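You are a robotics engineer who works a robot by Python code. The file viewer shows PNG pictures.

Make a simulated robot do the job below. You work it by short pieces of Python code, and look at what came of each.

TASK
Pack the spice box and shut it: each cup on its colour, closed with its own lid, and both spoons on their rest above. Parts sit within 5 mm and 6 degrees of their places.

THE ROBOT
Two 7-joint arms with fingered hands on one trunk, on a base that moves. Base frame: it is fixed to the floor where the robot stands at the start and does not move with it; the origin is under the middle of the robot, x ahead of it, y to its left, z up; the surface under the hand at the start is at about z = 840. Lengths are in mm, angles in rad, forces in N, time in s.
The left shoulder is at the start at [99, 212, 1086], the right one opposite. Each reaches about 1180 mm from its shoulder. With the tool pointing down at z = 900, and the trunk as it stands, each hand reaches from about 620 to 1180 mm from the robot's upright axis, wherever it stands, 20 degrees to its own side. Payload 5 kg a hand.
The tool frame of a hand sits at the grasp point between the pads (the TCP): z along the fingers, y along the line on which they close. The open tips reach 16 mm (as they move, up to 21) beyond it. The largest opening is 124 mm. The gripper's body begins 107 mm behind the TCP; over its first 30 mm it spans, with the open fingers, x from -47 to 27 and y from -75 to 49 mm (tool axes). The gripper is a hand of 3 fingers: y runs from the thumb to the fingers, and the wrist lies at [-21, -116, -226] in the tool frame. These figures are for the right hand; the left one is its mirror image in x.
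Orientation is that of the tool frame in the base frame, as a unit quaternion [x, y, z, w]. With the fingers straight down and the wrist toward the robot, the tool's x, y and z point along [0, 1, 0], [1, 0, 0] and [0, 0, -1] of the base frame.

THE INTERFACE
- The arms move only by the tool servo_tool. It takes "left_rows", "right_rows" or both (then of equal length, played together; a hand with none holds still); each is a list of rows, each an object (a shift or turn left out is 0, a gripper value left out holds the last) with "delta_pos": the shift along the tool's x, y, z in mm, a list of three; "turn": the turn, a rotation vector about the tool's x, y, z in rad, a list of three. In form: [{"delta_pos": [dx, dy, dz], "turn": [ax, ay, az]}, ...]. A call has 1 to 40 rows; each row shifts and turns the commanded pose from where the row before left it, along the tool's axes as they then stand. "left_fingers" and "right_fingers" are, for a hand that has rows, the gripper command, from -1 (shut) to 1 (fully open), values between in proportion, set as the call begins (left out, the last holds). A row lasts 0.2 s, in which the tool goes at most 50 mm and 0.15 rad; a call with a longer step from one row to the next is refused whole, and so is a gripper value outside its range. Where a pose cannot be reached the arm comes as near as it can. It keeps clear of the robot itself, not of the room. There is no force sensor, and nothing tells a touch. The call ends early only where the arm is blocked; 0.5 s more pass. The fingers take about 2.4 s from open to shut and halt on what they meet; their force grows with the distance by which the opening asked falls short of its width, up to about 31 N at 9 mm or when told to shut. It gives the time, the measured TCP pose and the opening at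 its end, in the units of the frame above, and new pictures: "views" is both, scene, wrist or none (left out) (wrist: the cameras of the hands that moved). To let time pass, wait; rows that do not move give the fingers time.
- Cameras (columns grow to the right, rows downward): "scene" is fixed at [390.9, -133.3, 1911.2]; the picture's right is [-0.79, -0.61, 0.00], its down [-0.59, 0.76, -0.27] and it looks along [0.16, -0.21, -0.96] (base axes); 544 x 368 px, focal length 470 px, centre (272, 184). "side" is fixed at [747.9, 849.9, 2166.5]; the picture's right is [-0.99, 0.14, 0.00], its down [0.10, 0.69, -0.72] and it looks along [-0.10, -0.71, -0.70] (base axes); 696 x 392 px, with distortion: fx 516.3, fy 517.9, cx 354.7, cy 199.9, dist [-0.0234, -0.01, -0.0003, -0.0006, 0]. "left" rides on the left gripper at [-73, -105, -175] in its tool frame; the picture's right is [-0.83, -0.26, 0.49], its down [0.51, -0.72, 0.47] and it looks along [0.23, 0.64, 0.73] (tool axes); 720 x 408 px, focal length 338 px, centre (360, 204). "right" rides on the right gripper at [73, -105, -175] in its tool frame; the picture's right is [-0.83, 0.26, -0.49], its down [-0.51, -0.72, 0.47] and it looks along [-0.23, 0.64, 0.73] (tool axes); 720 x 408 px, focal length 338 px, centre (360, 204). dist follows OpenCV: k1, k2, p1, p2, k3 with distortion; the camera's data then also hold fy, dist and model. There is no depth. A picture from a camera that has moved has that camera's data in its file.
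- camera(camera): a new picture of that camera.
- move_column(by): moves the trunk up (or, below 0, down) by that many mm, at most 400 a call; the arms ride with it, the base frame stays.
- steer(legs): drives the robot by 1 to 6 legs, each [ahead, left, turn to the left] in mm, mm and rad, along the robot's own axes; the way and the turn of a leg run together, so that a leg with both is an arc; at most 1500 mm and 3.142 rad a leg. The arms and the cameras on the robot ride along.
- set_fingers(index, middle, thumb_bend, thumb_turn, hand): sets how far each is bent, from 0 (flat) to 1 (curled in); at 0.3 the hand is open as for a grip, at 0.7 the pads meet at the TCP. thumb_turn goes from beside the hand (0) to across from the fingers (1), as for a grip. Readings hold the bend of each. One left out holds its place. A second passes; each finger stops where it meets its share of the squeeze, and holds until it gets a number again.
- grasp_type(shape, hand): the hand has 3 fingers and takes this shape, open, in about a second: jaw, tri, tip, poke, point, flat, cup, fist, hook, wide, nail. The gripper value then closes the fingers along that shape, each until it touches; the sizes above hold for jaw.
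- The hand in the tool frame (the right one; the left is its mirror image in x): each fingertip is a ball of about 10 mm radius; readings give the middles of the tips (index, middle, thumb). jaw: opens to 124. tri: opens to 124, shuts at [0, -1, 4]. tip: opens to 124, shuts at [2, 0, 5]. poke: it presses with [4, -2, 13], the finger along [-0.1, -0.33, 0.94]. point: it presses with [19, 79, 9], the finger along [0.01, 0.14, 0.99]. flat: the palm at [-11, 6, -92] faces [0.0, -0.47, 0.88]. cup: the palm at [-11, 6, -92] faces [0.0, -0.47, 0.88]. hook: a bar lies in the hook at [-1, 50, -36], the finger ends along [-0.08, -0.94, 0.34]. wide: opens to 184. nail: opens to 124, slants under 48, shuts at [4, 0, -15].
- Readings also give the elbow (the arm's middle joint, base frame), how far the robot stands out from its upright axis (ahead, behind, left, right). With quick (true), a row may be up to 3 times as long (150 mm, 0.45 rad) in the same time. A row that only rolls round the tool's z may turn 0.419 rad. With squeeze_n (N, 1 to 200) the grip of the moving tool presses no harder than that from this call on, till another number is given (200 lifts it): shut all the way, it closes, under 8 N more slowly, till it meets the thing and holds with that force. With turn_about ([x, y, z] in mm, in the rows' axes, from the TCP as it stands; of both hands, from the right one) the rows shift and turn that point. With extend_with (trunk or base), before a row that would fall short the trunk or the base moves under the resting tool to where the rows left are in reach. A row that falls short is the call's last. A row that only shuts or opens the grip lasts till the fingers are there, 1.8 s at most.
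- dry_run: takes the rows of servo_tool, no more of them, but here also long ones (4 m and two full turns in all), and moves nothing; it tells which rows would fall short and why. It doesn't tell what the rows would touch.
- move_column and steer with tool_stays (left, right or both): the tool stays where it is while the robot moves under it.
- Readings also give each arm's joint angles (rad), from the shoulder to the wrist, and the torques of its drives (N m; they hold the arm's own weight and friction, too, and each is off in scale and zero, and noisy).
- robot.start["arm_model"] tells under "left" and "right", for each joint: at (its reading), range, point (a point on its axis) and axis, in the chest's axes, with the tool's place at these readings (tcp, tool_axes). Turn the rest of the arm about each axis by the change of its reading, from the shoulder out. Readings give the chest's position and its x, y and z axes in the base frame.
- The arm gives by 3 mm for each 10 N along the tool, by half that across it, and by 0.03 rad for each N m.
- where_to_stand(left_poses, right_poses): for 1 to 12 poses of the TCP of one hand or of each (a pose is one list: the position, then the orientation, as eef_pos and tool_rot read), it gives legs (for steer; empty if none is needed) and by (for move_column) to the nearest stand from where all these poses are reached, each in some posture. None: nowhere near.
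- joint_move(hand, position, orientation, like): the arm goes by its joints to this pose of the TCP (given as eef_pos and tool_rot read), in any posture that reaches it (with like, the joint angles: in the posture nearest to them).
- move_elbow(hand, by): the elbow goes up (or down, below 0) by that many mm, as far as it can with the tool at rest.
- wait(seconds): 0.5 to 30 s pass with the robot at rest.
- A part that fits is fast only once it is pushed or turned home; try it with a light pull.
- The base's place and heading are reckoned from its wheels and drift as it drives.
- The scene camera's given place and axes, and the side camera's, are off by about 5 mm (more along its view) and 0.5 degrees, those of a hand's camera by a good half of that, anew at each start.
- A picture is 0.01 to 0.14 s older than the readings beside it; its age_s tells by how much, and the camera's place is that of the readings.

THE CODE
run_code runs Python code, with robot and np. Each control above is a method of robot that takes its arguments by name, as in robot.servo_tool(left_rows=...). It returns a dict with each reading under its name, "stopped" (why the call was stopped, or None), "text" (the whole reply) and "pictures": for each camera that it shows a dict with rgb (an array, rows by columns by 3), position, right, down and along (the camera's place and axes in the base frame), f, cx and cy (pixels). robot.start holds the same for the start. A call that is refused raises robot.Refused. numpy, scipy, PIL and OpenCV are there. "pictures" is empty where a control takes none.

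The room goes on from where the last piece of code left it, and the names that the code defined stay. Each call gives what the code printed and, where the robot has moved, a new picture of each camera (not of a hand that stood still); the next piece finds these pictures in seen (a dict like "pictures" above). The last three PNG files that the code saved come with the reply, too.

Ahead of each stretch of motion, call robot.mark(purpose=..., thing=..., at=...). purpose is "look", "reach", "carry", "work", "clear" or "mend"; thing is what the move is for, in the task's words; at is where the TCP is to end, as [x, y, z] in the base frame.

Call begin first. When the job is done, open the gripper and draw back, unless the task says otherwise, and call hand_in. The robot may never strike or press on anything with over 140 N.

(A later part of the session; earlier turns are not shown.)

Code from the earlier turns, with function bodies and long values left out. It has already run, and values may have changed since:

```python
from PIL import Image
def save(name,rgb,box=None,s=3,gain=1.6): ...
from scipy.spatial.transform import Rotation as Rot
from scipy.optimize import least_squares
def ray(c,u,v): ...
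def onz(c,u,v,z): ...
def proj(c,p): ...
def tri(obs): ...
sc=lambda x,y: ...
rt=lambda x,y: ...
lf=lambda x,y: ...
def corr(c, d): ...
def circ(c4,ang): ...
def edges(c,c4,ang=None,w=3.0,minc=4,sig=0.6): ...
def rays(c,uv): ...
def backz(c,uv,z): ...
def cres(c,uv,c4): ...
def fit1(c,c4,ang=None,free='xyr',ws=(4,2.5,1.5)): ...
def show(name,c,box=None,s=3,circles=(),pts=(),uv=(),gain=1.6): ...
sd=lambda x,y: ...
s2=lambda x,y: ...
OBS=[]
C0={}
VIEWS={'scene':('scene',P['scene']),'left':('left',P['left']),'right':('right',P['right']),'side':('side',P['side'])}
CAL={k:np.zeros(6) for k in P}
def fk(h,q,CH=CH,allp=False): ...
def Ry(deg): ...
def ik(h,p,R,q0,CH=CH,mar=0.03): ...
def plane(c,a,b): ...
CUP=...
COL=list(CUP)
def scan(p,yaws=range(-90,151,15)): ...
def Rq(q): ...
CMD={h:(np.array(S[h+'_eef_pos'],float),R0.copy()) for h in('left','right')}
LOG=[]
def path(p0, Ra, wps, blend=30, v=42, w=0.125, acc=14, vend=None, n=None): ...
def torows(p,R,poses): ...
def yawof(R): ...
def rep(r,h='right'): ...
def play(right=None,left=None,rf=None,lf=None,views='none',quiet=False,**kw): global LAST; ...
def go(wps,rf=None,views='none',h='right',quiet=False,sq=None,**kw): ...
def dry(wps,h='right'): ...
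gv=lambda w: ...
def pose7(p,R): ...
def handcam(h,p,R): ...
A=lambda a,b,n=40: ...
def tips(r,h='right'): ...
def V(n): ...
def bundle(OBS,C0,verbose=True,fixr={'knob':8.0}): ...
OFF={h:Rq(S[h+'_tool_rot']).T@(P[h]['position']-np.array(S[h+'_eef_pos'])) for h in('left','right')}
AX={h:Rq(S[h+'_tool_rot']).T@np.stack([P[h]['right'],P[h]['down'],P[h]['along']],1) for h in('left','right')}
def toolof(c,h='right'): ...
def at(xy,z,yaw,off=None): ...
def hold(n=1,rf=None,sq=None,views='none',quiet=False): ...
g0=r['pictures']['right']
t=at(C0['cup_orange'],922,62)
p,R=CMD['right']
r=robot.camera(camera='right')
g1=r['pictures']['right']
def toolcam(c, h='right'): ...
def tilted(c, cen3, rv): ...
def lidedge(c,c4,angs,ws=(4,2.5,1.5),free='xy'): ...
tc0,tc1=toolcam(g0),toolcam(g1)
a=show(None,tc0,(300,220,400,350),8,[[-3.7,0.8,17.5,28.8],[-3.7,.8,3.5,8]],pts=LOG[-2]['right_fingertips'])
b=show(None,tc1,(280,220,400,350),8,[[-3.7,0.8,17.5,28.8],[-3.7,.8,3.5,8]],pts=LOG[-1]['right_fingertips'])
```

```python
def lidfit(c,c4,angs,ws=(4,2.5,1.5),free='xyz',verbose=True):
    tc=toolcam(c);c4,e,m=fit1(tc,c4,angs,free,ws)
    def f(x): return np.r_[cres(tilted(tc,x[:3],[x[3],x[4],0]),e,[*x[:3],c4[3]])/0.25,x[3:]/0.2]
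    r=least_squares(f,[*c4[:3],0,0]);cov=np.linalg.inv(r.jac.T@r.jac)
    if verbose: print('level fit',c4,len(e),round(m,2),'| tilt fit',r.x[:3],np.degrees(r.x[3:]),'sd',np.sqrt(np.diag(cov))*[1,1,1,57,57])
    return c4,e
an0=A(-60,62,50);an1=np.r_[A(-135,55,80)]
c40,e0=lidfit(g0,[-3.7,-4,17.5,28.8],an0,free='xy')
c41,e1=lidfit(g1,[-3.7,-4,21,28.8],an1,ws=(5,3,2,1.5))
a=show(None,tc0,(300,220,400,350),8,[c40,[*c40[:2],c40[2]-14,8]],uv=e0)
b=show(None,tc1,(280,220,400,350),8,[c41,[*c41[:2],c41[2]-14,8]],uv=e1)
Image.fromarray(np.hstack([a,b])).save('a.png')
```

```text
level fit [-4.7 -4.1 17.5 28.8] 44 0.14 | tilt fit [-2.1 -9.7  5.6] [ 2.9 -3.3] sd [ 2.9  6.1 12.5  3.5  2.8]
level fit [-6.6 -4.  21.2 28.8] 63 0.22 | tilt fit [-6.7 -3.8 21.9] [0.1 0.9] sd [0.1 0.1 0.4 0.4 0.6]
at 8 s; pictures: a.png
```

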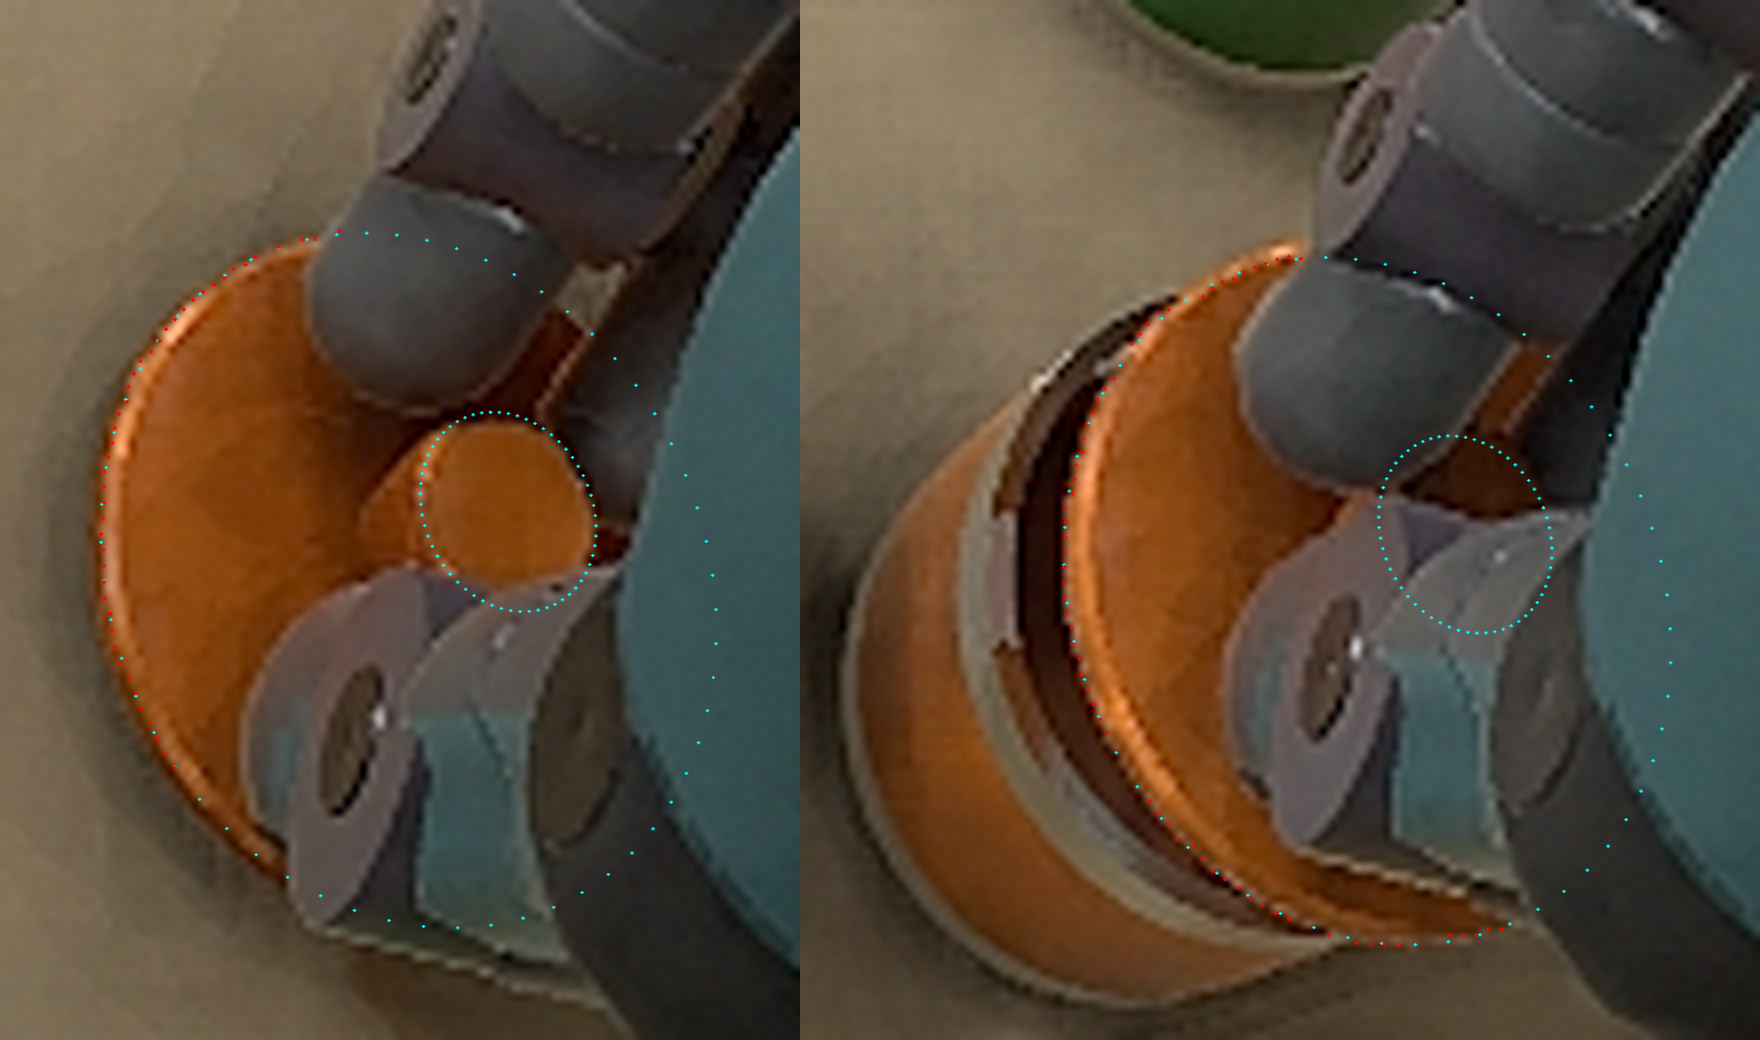

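```python
def near(v,xy,half,off=0,n=50):
    c=V(v) if isinstance(v,str) else v
    a=np.degrees(np.arctan2(c['position'][1]-xy[1],c['position'][0]-xy[0]))+off
    return A(a-half,a+half,n)
# drop the coarse scene rims, add sleeve edges
OBS=[o for o in OBS if not(o[1].startswith('cup_') and o[0] in('scene','s1') and o[1] in('cup_white','cup_yellow'))]
for v,ks in [('r3',['green','orange']),('right',['green','orange','yellow','black'])]:
    for k in ks:
        xy=C0['cup_'+k][:2]
        for z in (879.5,848.5):
            c4,e,m=fit1(V(v),[*xy,z,28.5],near(v,xy,62),free='z',ws=(2.5,1.5));
            c5,e,m=fit1(V(v),c4,near(v,xy,62),free='xy',ws=(1.5,))
            print(v,k,c4,c5[:2]-xy,len(e),round(m,2))
c4,e,m=fit1(V('r3'),[664.3,-428.3,884,25.8],near('r3',C0['cup_green'],180,n=80),ws=(1.5,1.2));print(c4,len(e),m)
show('a.png',V('r3'),(270,140,400,360),7,[[*C0['cup_'+k][:2],z,28.5] for k in('green','orange') for z in(883.5,879.5,848.5)])
```

```text
r3 green [ 663.2 -427.   877.6   28.5] [ 0.8 -0.9] 47 0.1
r3 green [ 663.2 -427.   852.    28.5] [ 0.9 -1. ] 49 0.08
r3 orange [ 637.7 -523.4  877.4   28.5] [ 0.2 -0.9] 39 0.11
r3 orange [ 637.7 -523.4  847.1   28.5] [ 0.2 -0.8] 45 0.13
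right green [ 663.2 -427.   878.5   28.5] [ 0.  -0.1] 49 0.08
right green [ 663.2 -427.   852.8   28.5] [ 0.  -0.1] 50 0.11
right orange [ 637.7 -523.4  878.    28.5] [-0.  -0.3] 47 0.06
right orange [ 637.7 -523.4  853.    28.5] [-0.1 -0.3] 40 0.22
right yellow [ 611.9 -619.7  878.3   28.5] [-0.2 -0.6] 36 0.13
right yellow [ 611.9 -619.7  851.4   28.5] [-0.4 -0.5] 36 0.32
right black [ 538.7 -600.7  876.3   28.5] [0.1 0.2] 48 0.12
right black [ 538.7 -600.7  851.    28.5] [0.1 0.2] 50 0.13
[ 664.6 -427.9  884.    26.5] 67 0.13076308833761324
at 8 s; pictures: a.png
```

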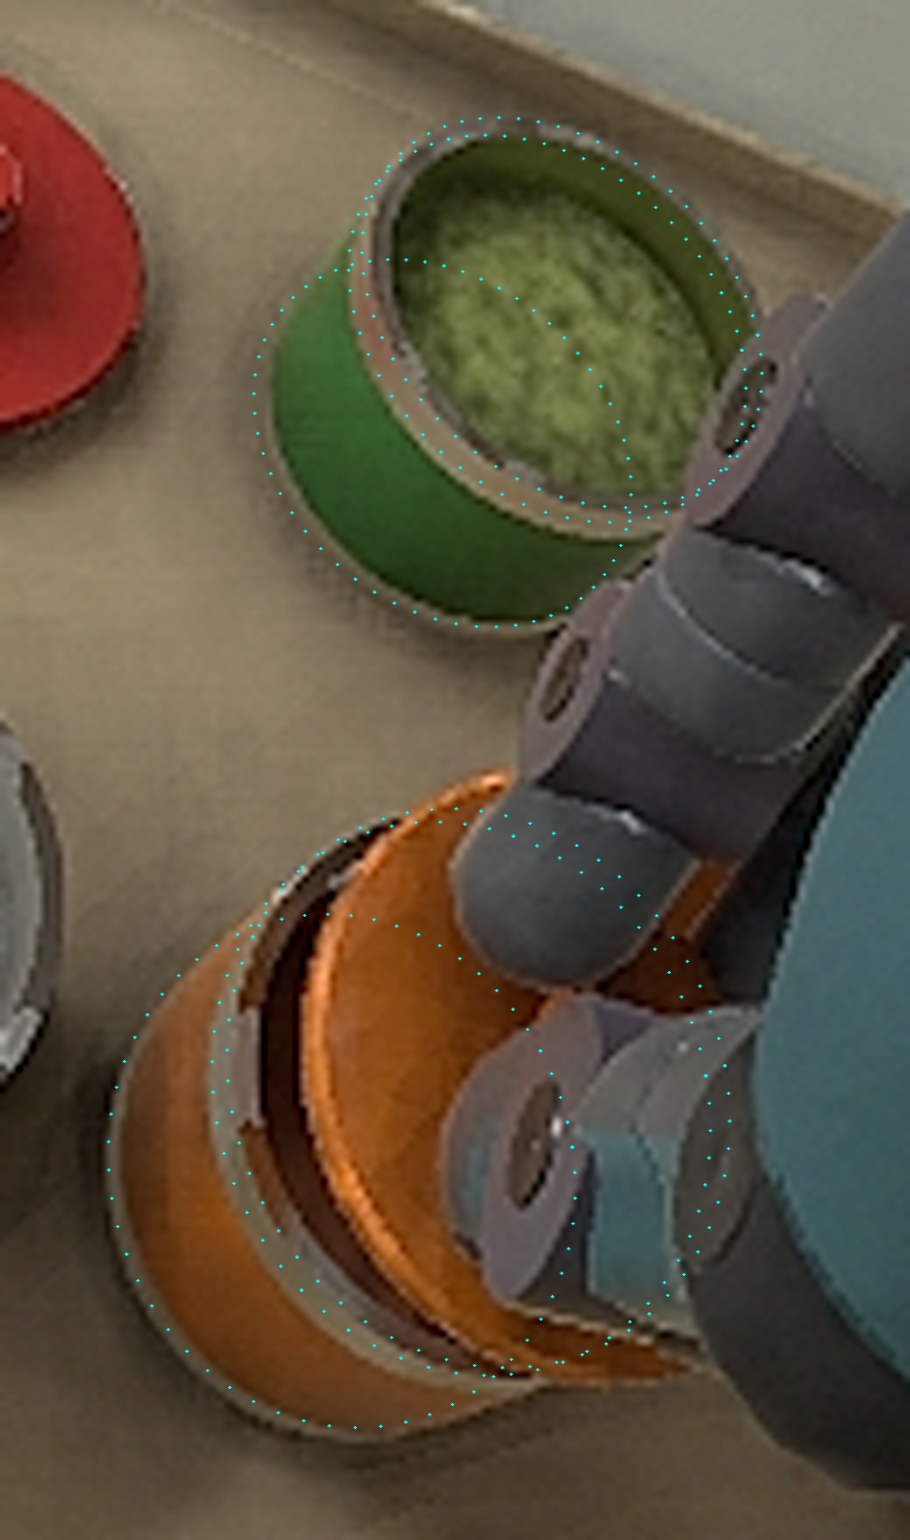

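```python
p,R=toolof(g1);lidw=p+R@c41[:3];print(p,lidw)
d=np.array([637.9,-524.3])-lidw[:2];print(d)
pc,Rc=CMD['right'];t=pc+[d[0],d[1],0]
robot.mark(purpose='carry',thing='orange lid',at=[t[0],t[1],905])
r=go([(np.array([t[0],t[1],915]),Rc),(np.array([t[0],t[1],905]),Rc)],v=5,blend=4)
g2=robot.camera(camera='right')['pictures']['right']
print(toolof(g2)[0])
c42,e2=lidfit(g2,c41,an1,ws=(3,2,1.5))
VIEWS['r4']=('right',g2)
show('a.png',V('r4'),(270,200,400,360),8,[[637.9,-524.3,z,28.5] for z in(877.6,847.3)])
```

```text
[ 634.1 -521.1  922.1] [ 638.1 -527.7  900.8]
[-0.2  3.4]
right t=9.4 stop=None pos=[ 634.2 -517.4  905. ] err=[0.3 1.5 0. ] rot err=[ 0.1 -0.  -0. ] yaw=62.0 w=3.6 tips=[[8.1, 4.0, 3.0], [-15.8, 8.3, 5.1], [-0.2, -19.3, 2.6]] elbow=[156.6, -688.2, 1120.6] q=[0.028, 1.66, 0.634, 1.726, 2.169, -1.187, -0.974]
[ 633.  -517.5  905.7]
level fit [-6.5 -5.1 18.5 28.8] 61 0.34 | tilt fit [-6.6 -4.7 19.7] [-0.6  1.6] sd [0.1 0.1 0.4 0.4 0.6]
at 9 s; pictures: scene, right, side, a.png
```

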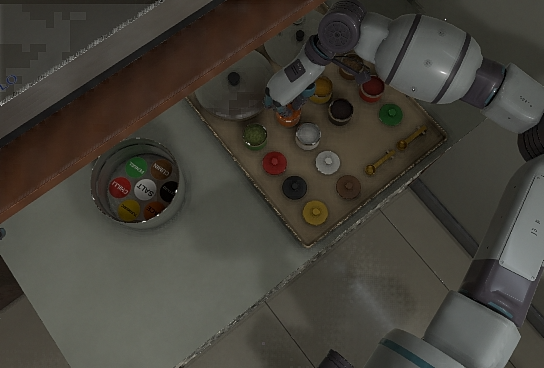

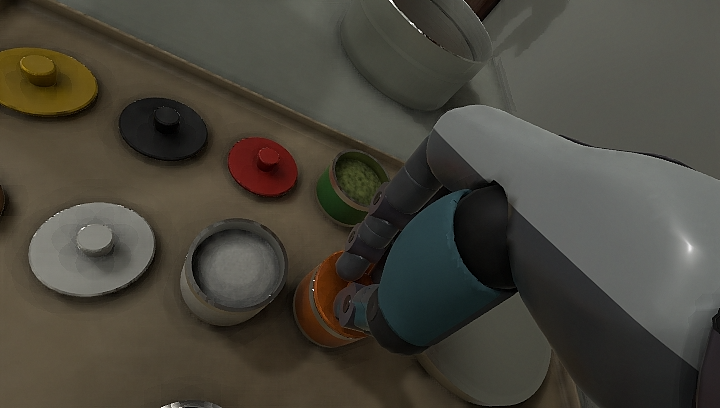

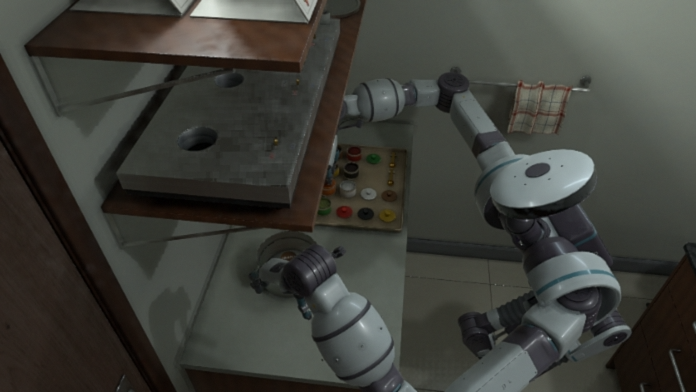

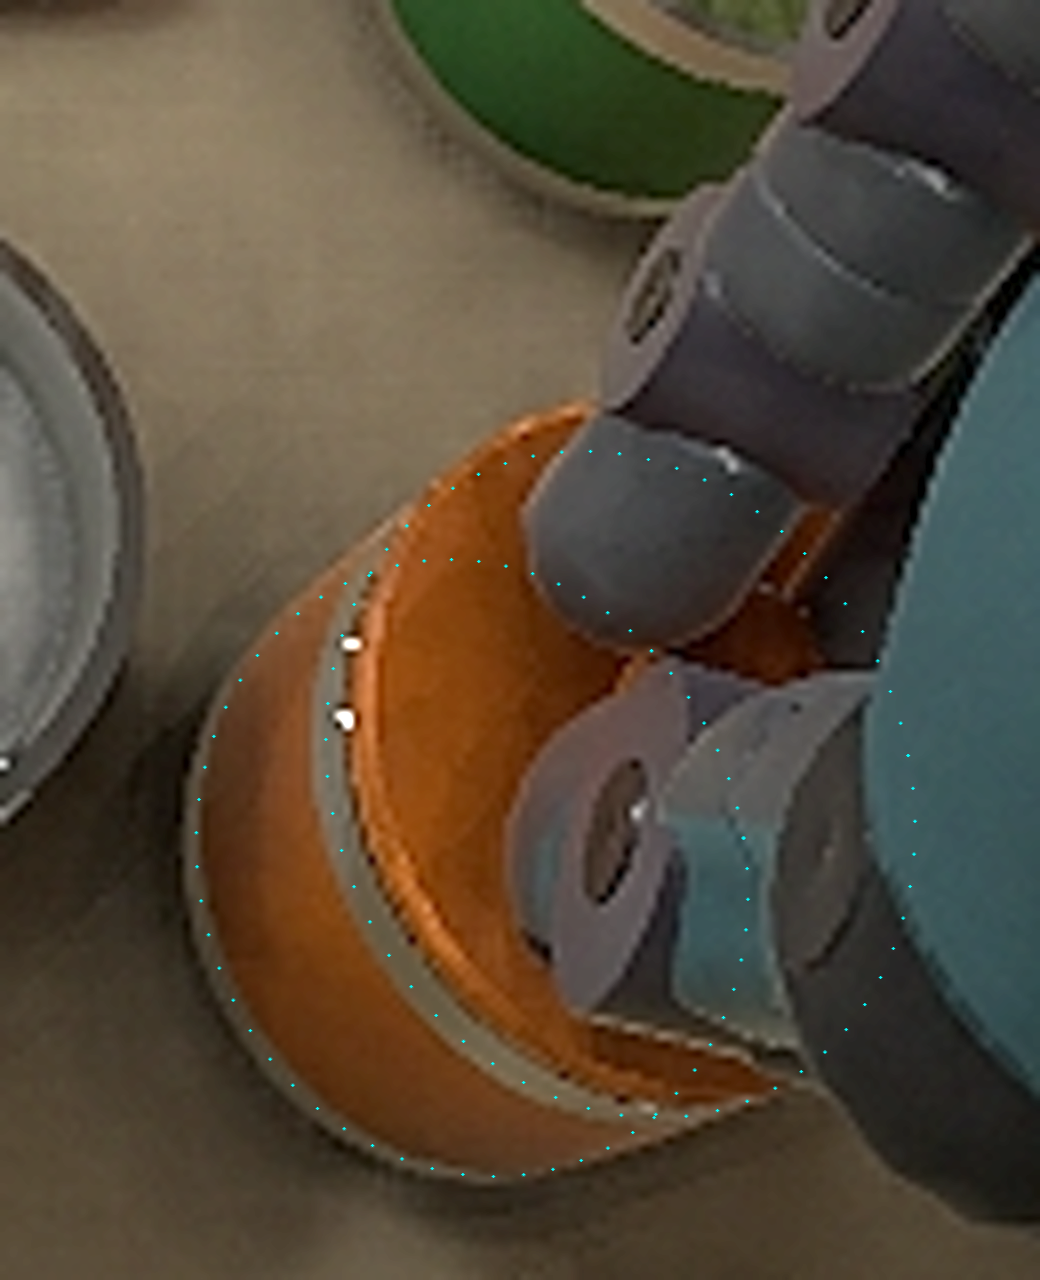

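```python
pc,Rc=CMD['right']
robot.mark(purpose='work',thing='orange lid',at=[pc[0],pc[1],896])
r=go([(np.array([pc[0],pc[1],896]),Rc)],v=3)
print(r['right_joint torques'],LOG[-2]['right_joint torques'])
g3=robot.camera(camera='right')['pictures']['right']
print(toolof(g3)[0])
c43,e3=lidfit(g3,c42,an1,ws=(3,2,1.5))
VIEWS['r5']=('right',g3)
show('a.png',V('r5'),(270,200,400,360),8,[[637.9,-524.3,z,28.5] for z in(877.6,847.3)])
```

```text
right t=10.6 stop=None pos=[ 634.8 -517.9  903.1] err=[0.9 1.  7.1] rot err=[-0.4 -0.3  0.1] yaw=62.1 w=5.2 tips=[[8.1, 4.0, 3.0], [-14.9, 8.4, 4.7], [0.3, -18.4, 3.3]] elbow=[158.5, -683.3, 1122.7] q=[0.024, 1.662, 0.628, 1.726, 2.166, -1.18, -0.977]
[23.9, 38.55, 8.59, -1.89, 0.28, 0.29, 0.47] [31.71, 41.91, 13.49, -2.22, 1.23, 0.85, 0.42]
[ 634.  -517.4  902.1]
level fit [-7.4 -3.3 19.6 28.8] 64 0.31 | tilt fit [-7.4 -3.6 17.9] [-1.6 -2.9] sd [0.1 0.2 0.6 0.5 0.8]
at 11 s; pictures: scene, right, side, a.png
```

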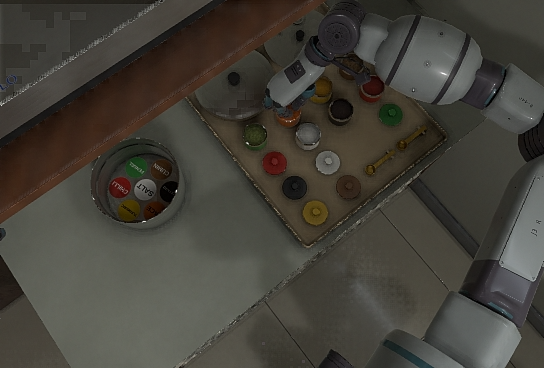

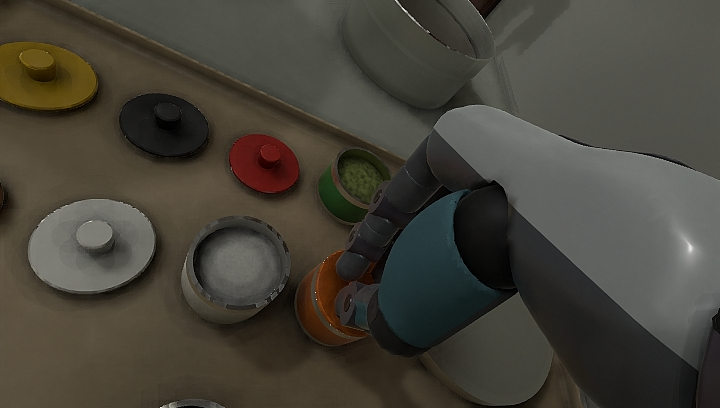

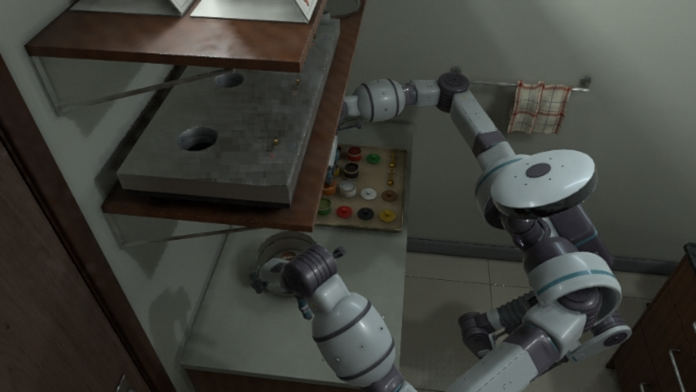

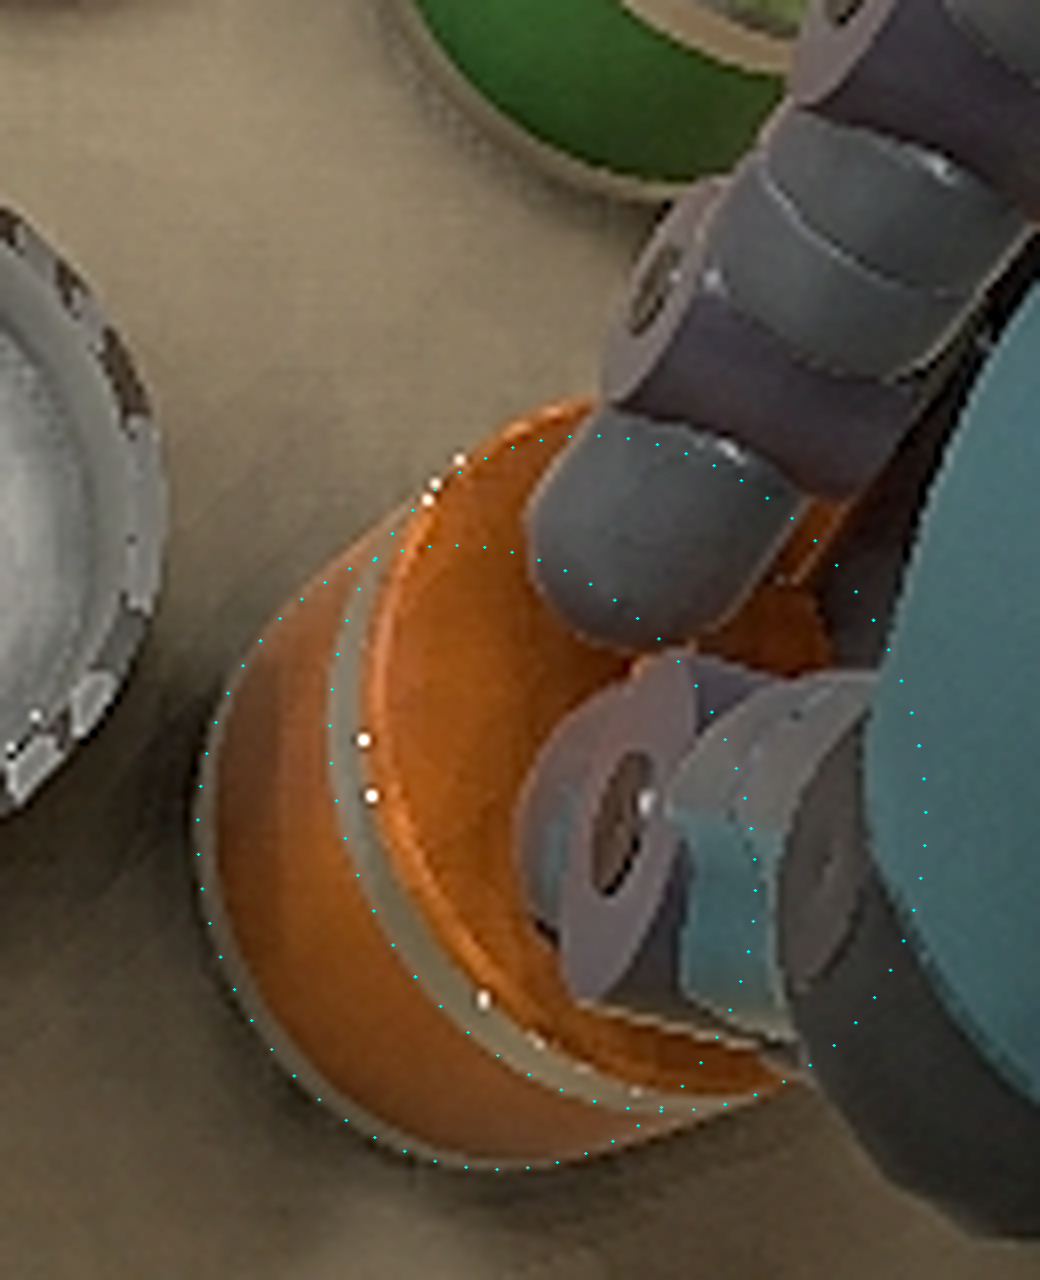

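```python
r=hold(2,rf=-1,sq=4)
pc,Rc=CMD['right']
r=play(right=[(np.array([pc[0],pc[1],899.]),Rc)]*3,rf=-1,squeeze_n=16)
g4=robot.camera(camera='right')['pictures']['right']
print(toolof(g4)[0])
c44,e4=lidfit(g4,c43,an1,ws=(3,2,1.5))
show('a.png',toolcam(g4),(270,200,400,360),8,[c44],pts=r['right_fingertips'])
```

```text
right t=11.5 stop=None pos=[ 635.3 -517.9  903.5] err=[1.4 1.  7.5] rot err=[-0.3 -0.2 -0. ] yaw=62.0 w=6.3 tips=[[9.2, 4.8, 3.7], [-15.7, 8.9, 4.3], [0.3, -18.4, 3.3]] elbow=[156.1, -685.1, 1121.8] q=[0.026, 1.66, 0.628, 1.726, 2.166, -1.18, -0.977]
right t=12.3 stop=None pos=[ 634.5 -517.3  902.8] err=[0.6 1.6 3.8] rot err=[-0.1  0.   0.1] yaw=62.1 w=4.9 tips=[[9.8, 2.9, 3.6], [-16.5, 8.4, 4.5], [0.3, -18.4, 3.3]] elbow=[156.9, -685.6, 1120.5] q=[0.026, 1.662, 0.628, 1.724, 2.168, -1.182, -0.977]
[ 633.2 -518.7  902.6]
level fit [-6.5 -3.8 18.3 28.8] 59 0.44 | tilt fit [-6.3 -4.2 17.2] [ 0.3 -1.6] sd [0.1 0.2 0.5 0.4 0.7]
at 12 s; pictures: scene, side, a.png
```

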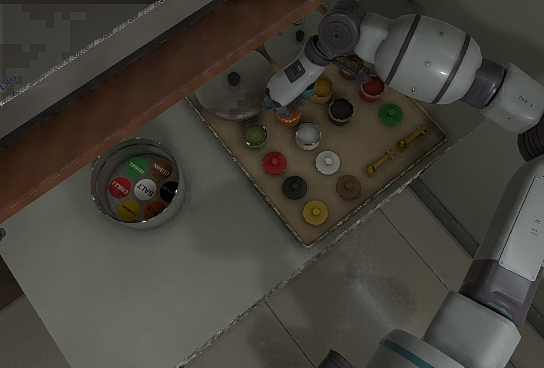

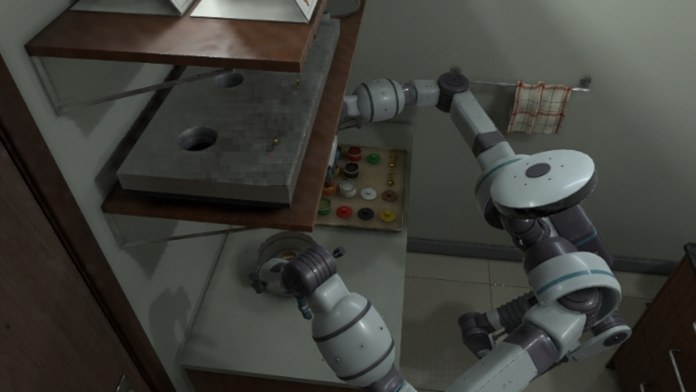

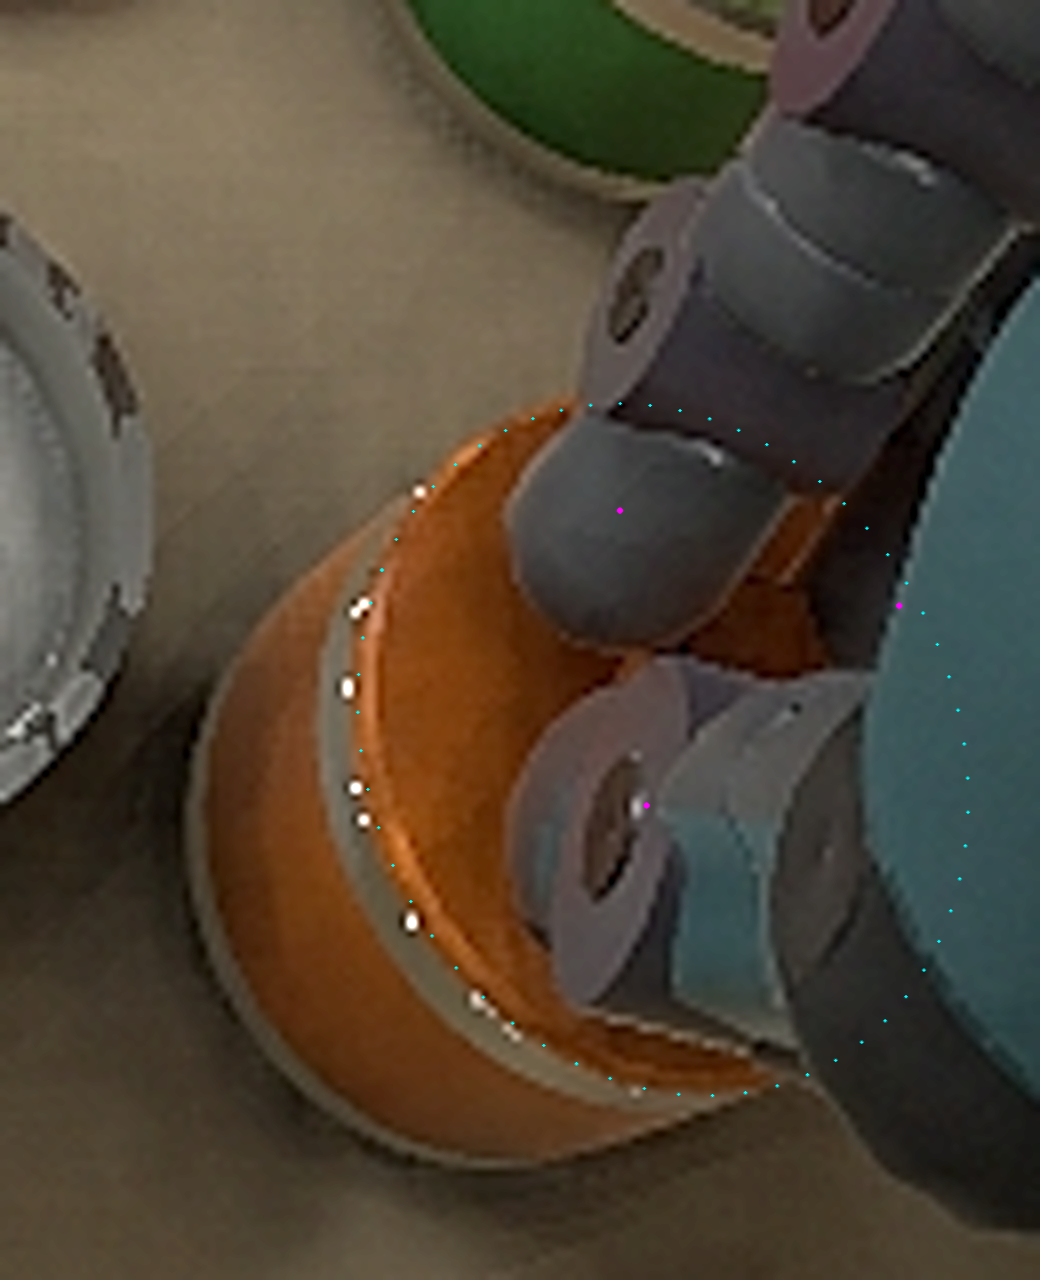

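```python
pc,Rc=CMD['right']
robot.mark(purpose='carry',thing='orange cup',at=[pc[0],pc[1],914])
r=go([(np.array([pc[0],pc[1],914]),Rc)],v=5)
g5=robot.camera(camera='right')['pictures']['right']
print(toolof(g5)[0])
c45,e5=lidfit(g5,c44,an1,ws=(3,2,1.5))
show('a.png',toolcam(g5),(270,200,400,360),8,[c45],pts=r['right_fingertips'])
```

```text
right t=13.4 stop=None pos=[ 633.7 -518.3  913.1] err=[-0.2  0.6 -0.9] rot err=[0.  0.  0.1] yaw=62.1 w=4.0 tips=[[9.8, 2.9, 3.6], [-14.4, 9.5, 5.1], [0.3, -18.4, 3.3]] elbow=[160.1, -685.5, 1121.0] q=[0.042, 1.662, 0.635, 1.724, 2.169, -1.201, -0.967]
[ 632.4 -518.5  912.9]
level fit [-6.7 -4.2 15.4 28.8] 54 0.19 | tilt fit [-6.7 -4.  16.3] [0.7 1.2] sd [0.1 0.1 0.6 0.5 0.8]
at 13 s; pictures: scene, right, side, a.png
```

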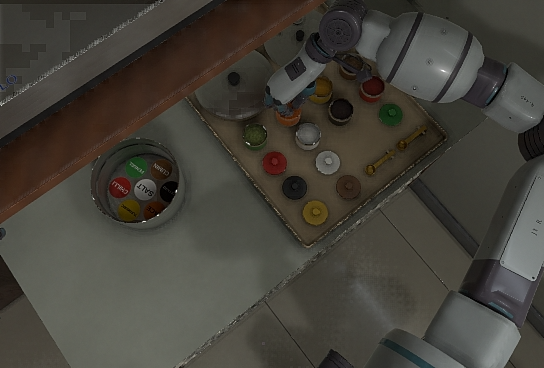

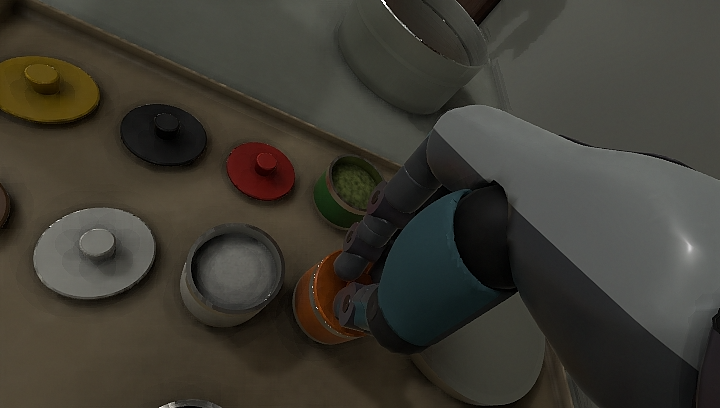

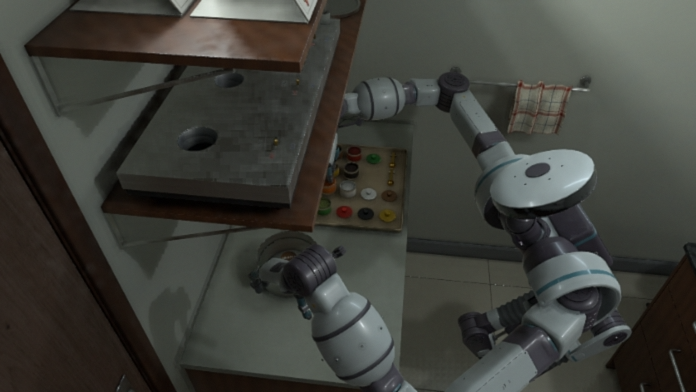

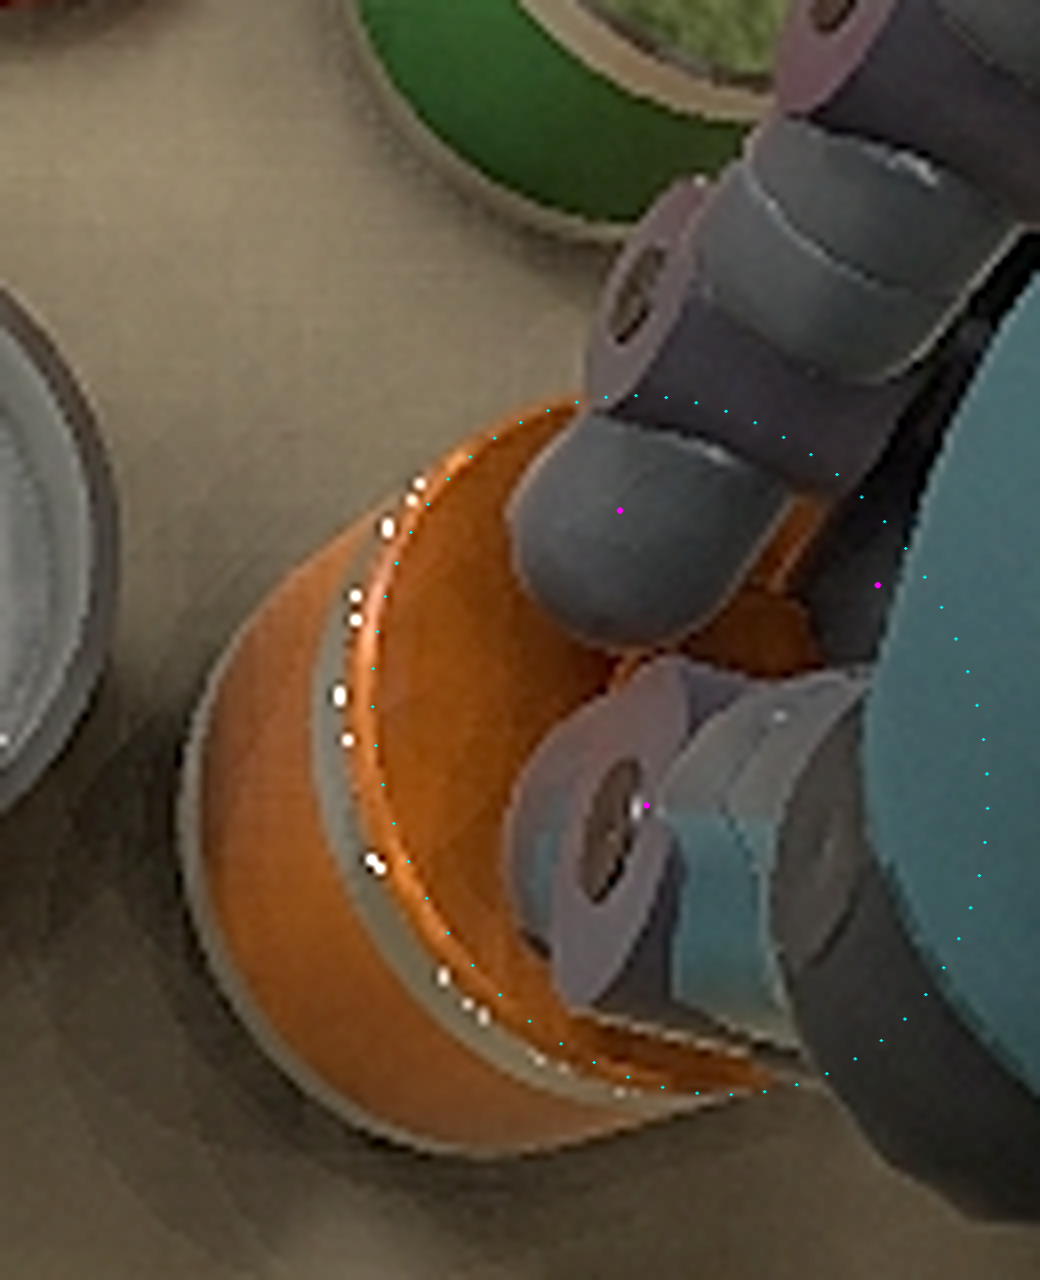

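```python
CO=np.array([-6.3,-3.6])
pc,Rc=CMD['right']
t=at(C0['lab_orange'],1000,52,CO)
robot.mark(purpose='carry',thing='orange cup',at=t[0].tolist())
r=go([(np.array([pc[0],pc[1]+10,985]),Rc),((690,-340,1004),Ry(57)),t],blend=50,v=38,acc=9)
```

```text
right t=17.0 stop=None pos=[ 740.7 -138.   999.2] err=[ 0.5  0.9 -0.8] rot err=[-0.  -0.1 -0.1] yaw=51.9 w=2.4 tips=[[9.8, 2.9, 3.6], [-15.7, 7.5, 5.5], [0.8, -18.3, 2.8]] elbow=[362.5, -525.7, 1338.1] q=[-0.11, 2.379, 0.761, 1.874, 2.194, -0.637, -0.182]
at 17 s; pictures: scene, right, side
```

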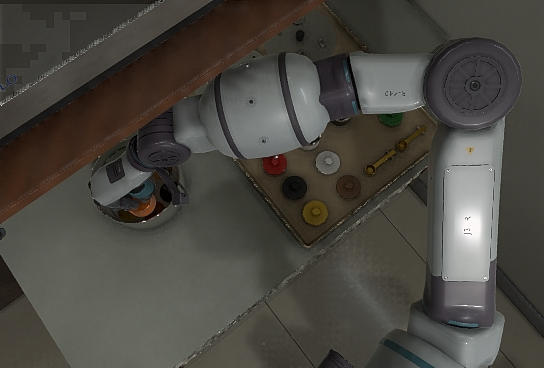

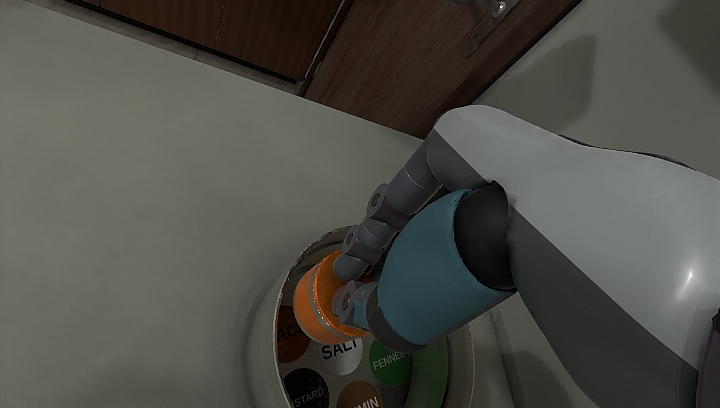

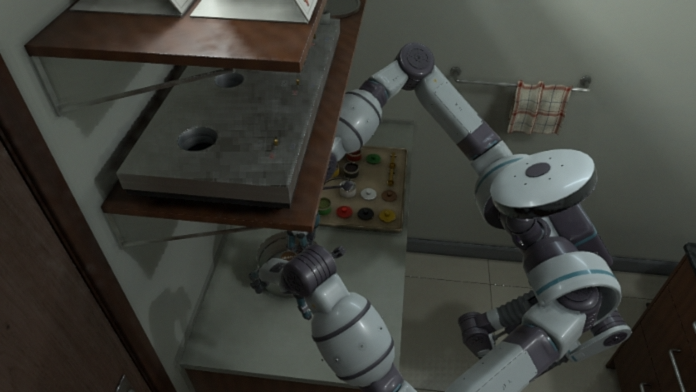

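```python
g6=seen['right'];VIEWS['r6']=('right',g6)
l6=robot.camera(camera='left')['pictures']['left'];VIEWS['l6']=('left',l6)
print(toolof(g6)[0],l6['position'],VIEWS['l1'][1]['position'])
for k in ['black','green','brown','white','orange']:
    c4,e,m=fit1(V('r6'),C0['lab_'+k],free='xy',ws=(3,2,1.5));print(k,c4,c4-C0['lab_'+k],len(e),m)
show('a.png',V('r6'),(260,210,490,408),6,[C0['lab_'+k] for k in COL]+[[*C0['lab_white'][:2],927,97],[*C0['lab_white'][:2],899,92]])
p,R=toolof(g6);cw=p+R@[*CO,0]
show('b.png',V('l6'),(430,0,720,220),5,[C0['lab_'+k] for k in COL]+[[cw[0],cw[1],p[2]-z,28.5] for z in(18,25,56)])
```

```text
[ 738.9 -137.6 1000.6] [ 680.8  127.6 1276.2] [ 679.9  128.4 1274.7]
black [ 743.2 -206.2  844.3   25.9] [-1.8 -0.5  0.   0. ] 22 0.05619308452398848
green [ 847.2 -201.9  844.3   25.9] [-2.3  0.1  0.   0. ] 28 0.15634720996489268
brown [ 796.1 -234.3  844.3   25.9] [-1.8 -0.6  0.   0. ] 20 0.09463836904630005
white [ 794.3 -174.4  844.3   25.9] [-1.8 -0.8  0.   0. ] 33 0.2298887632185488
orange [ 740.8 -146.8  844.3   25.9] [-2.1 -1.2  0.   0. ] 19 0.15547788863371187
at 17 s; pictures: a.png, b.png
```

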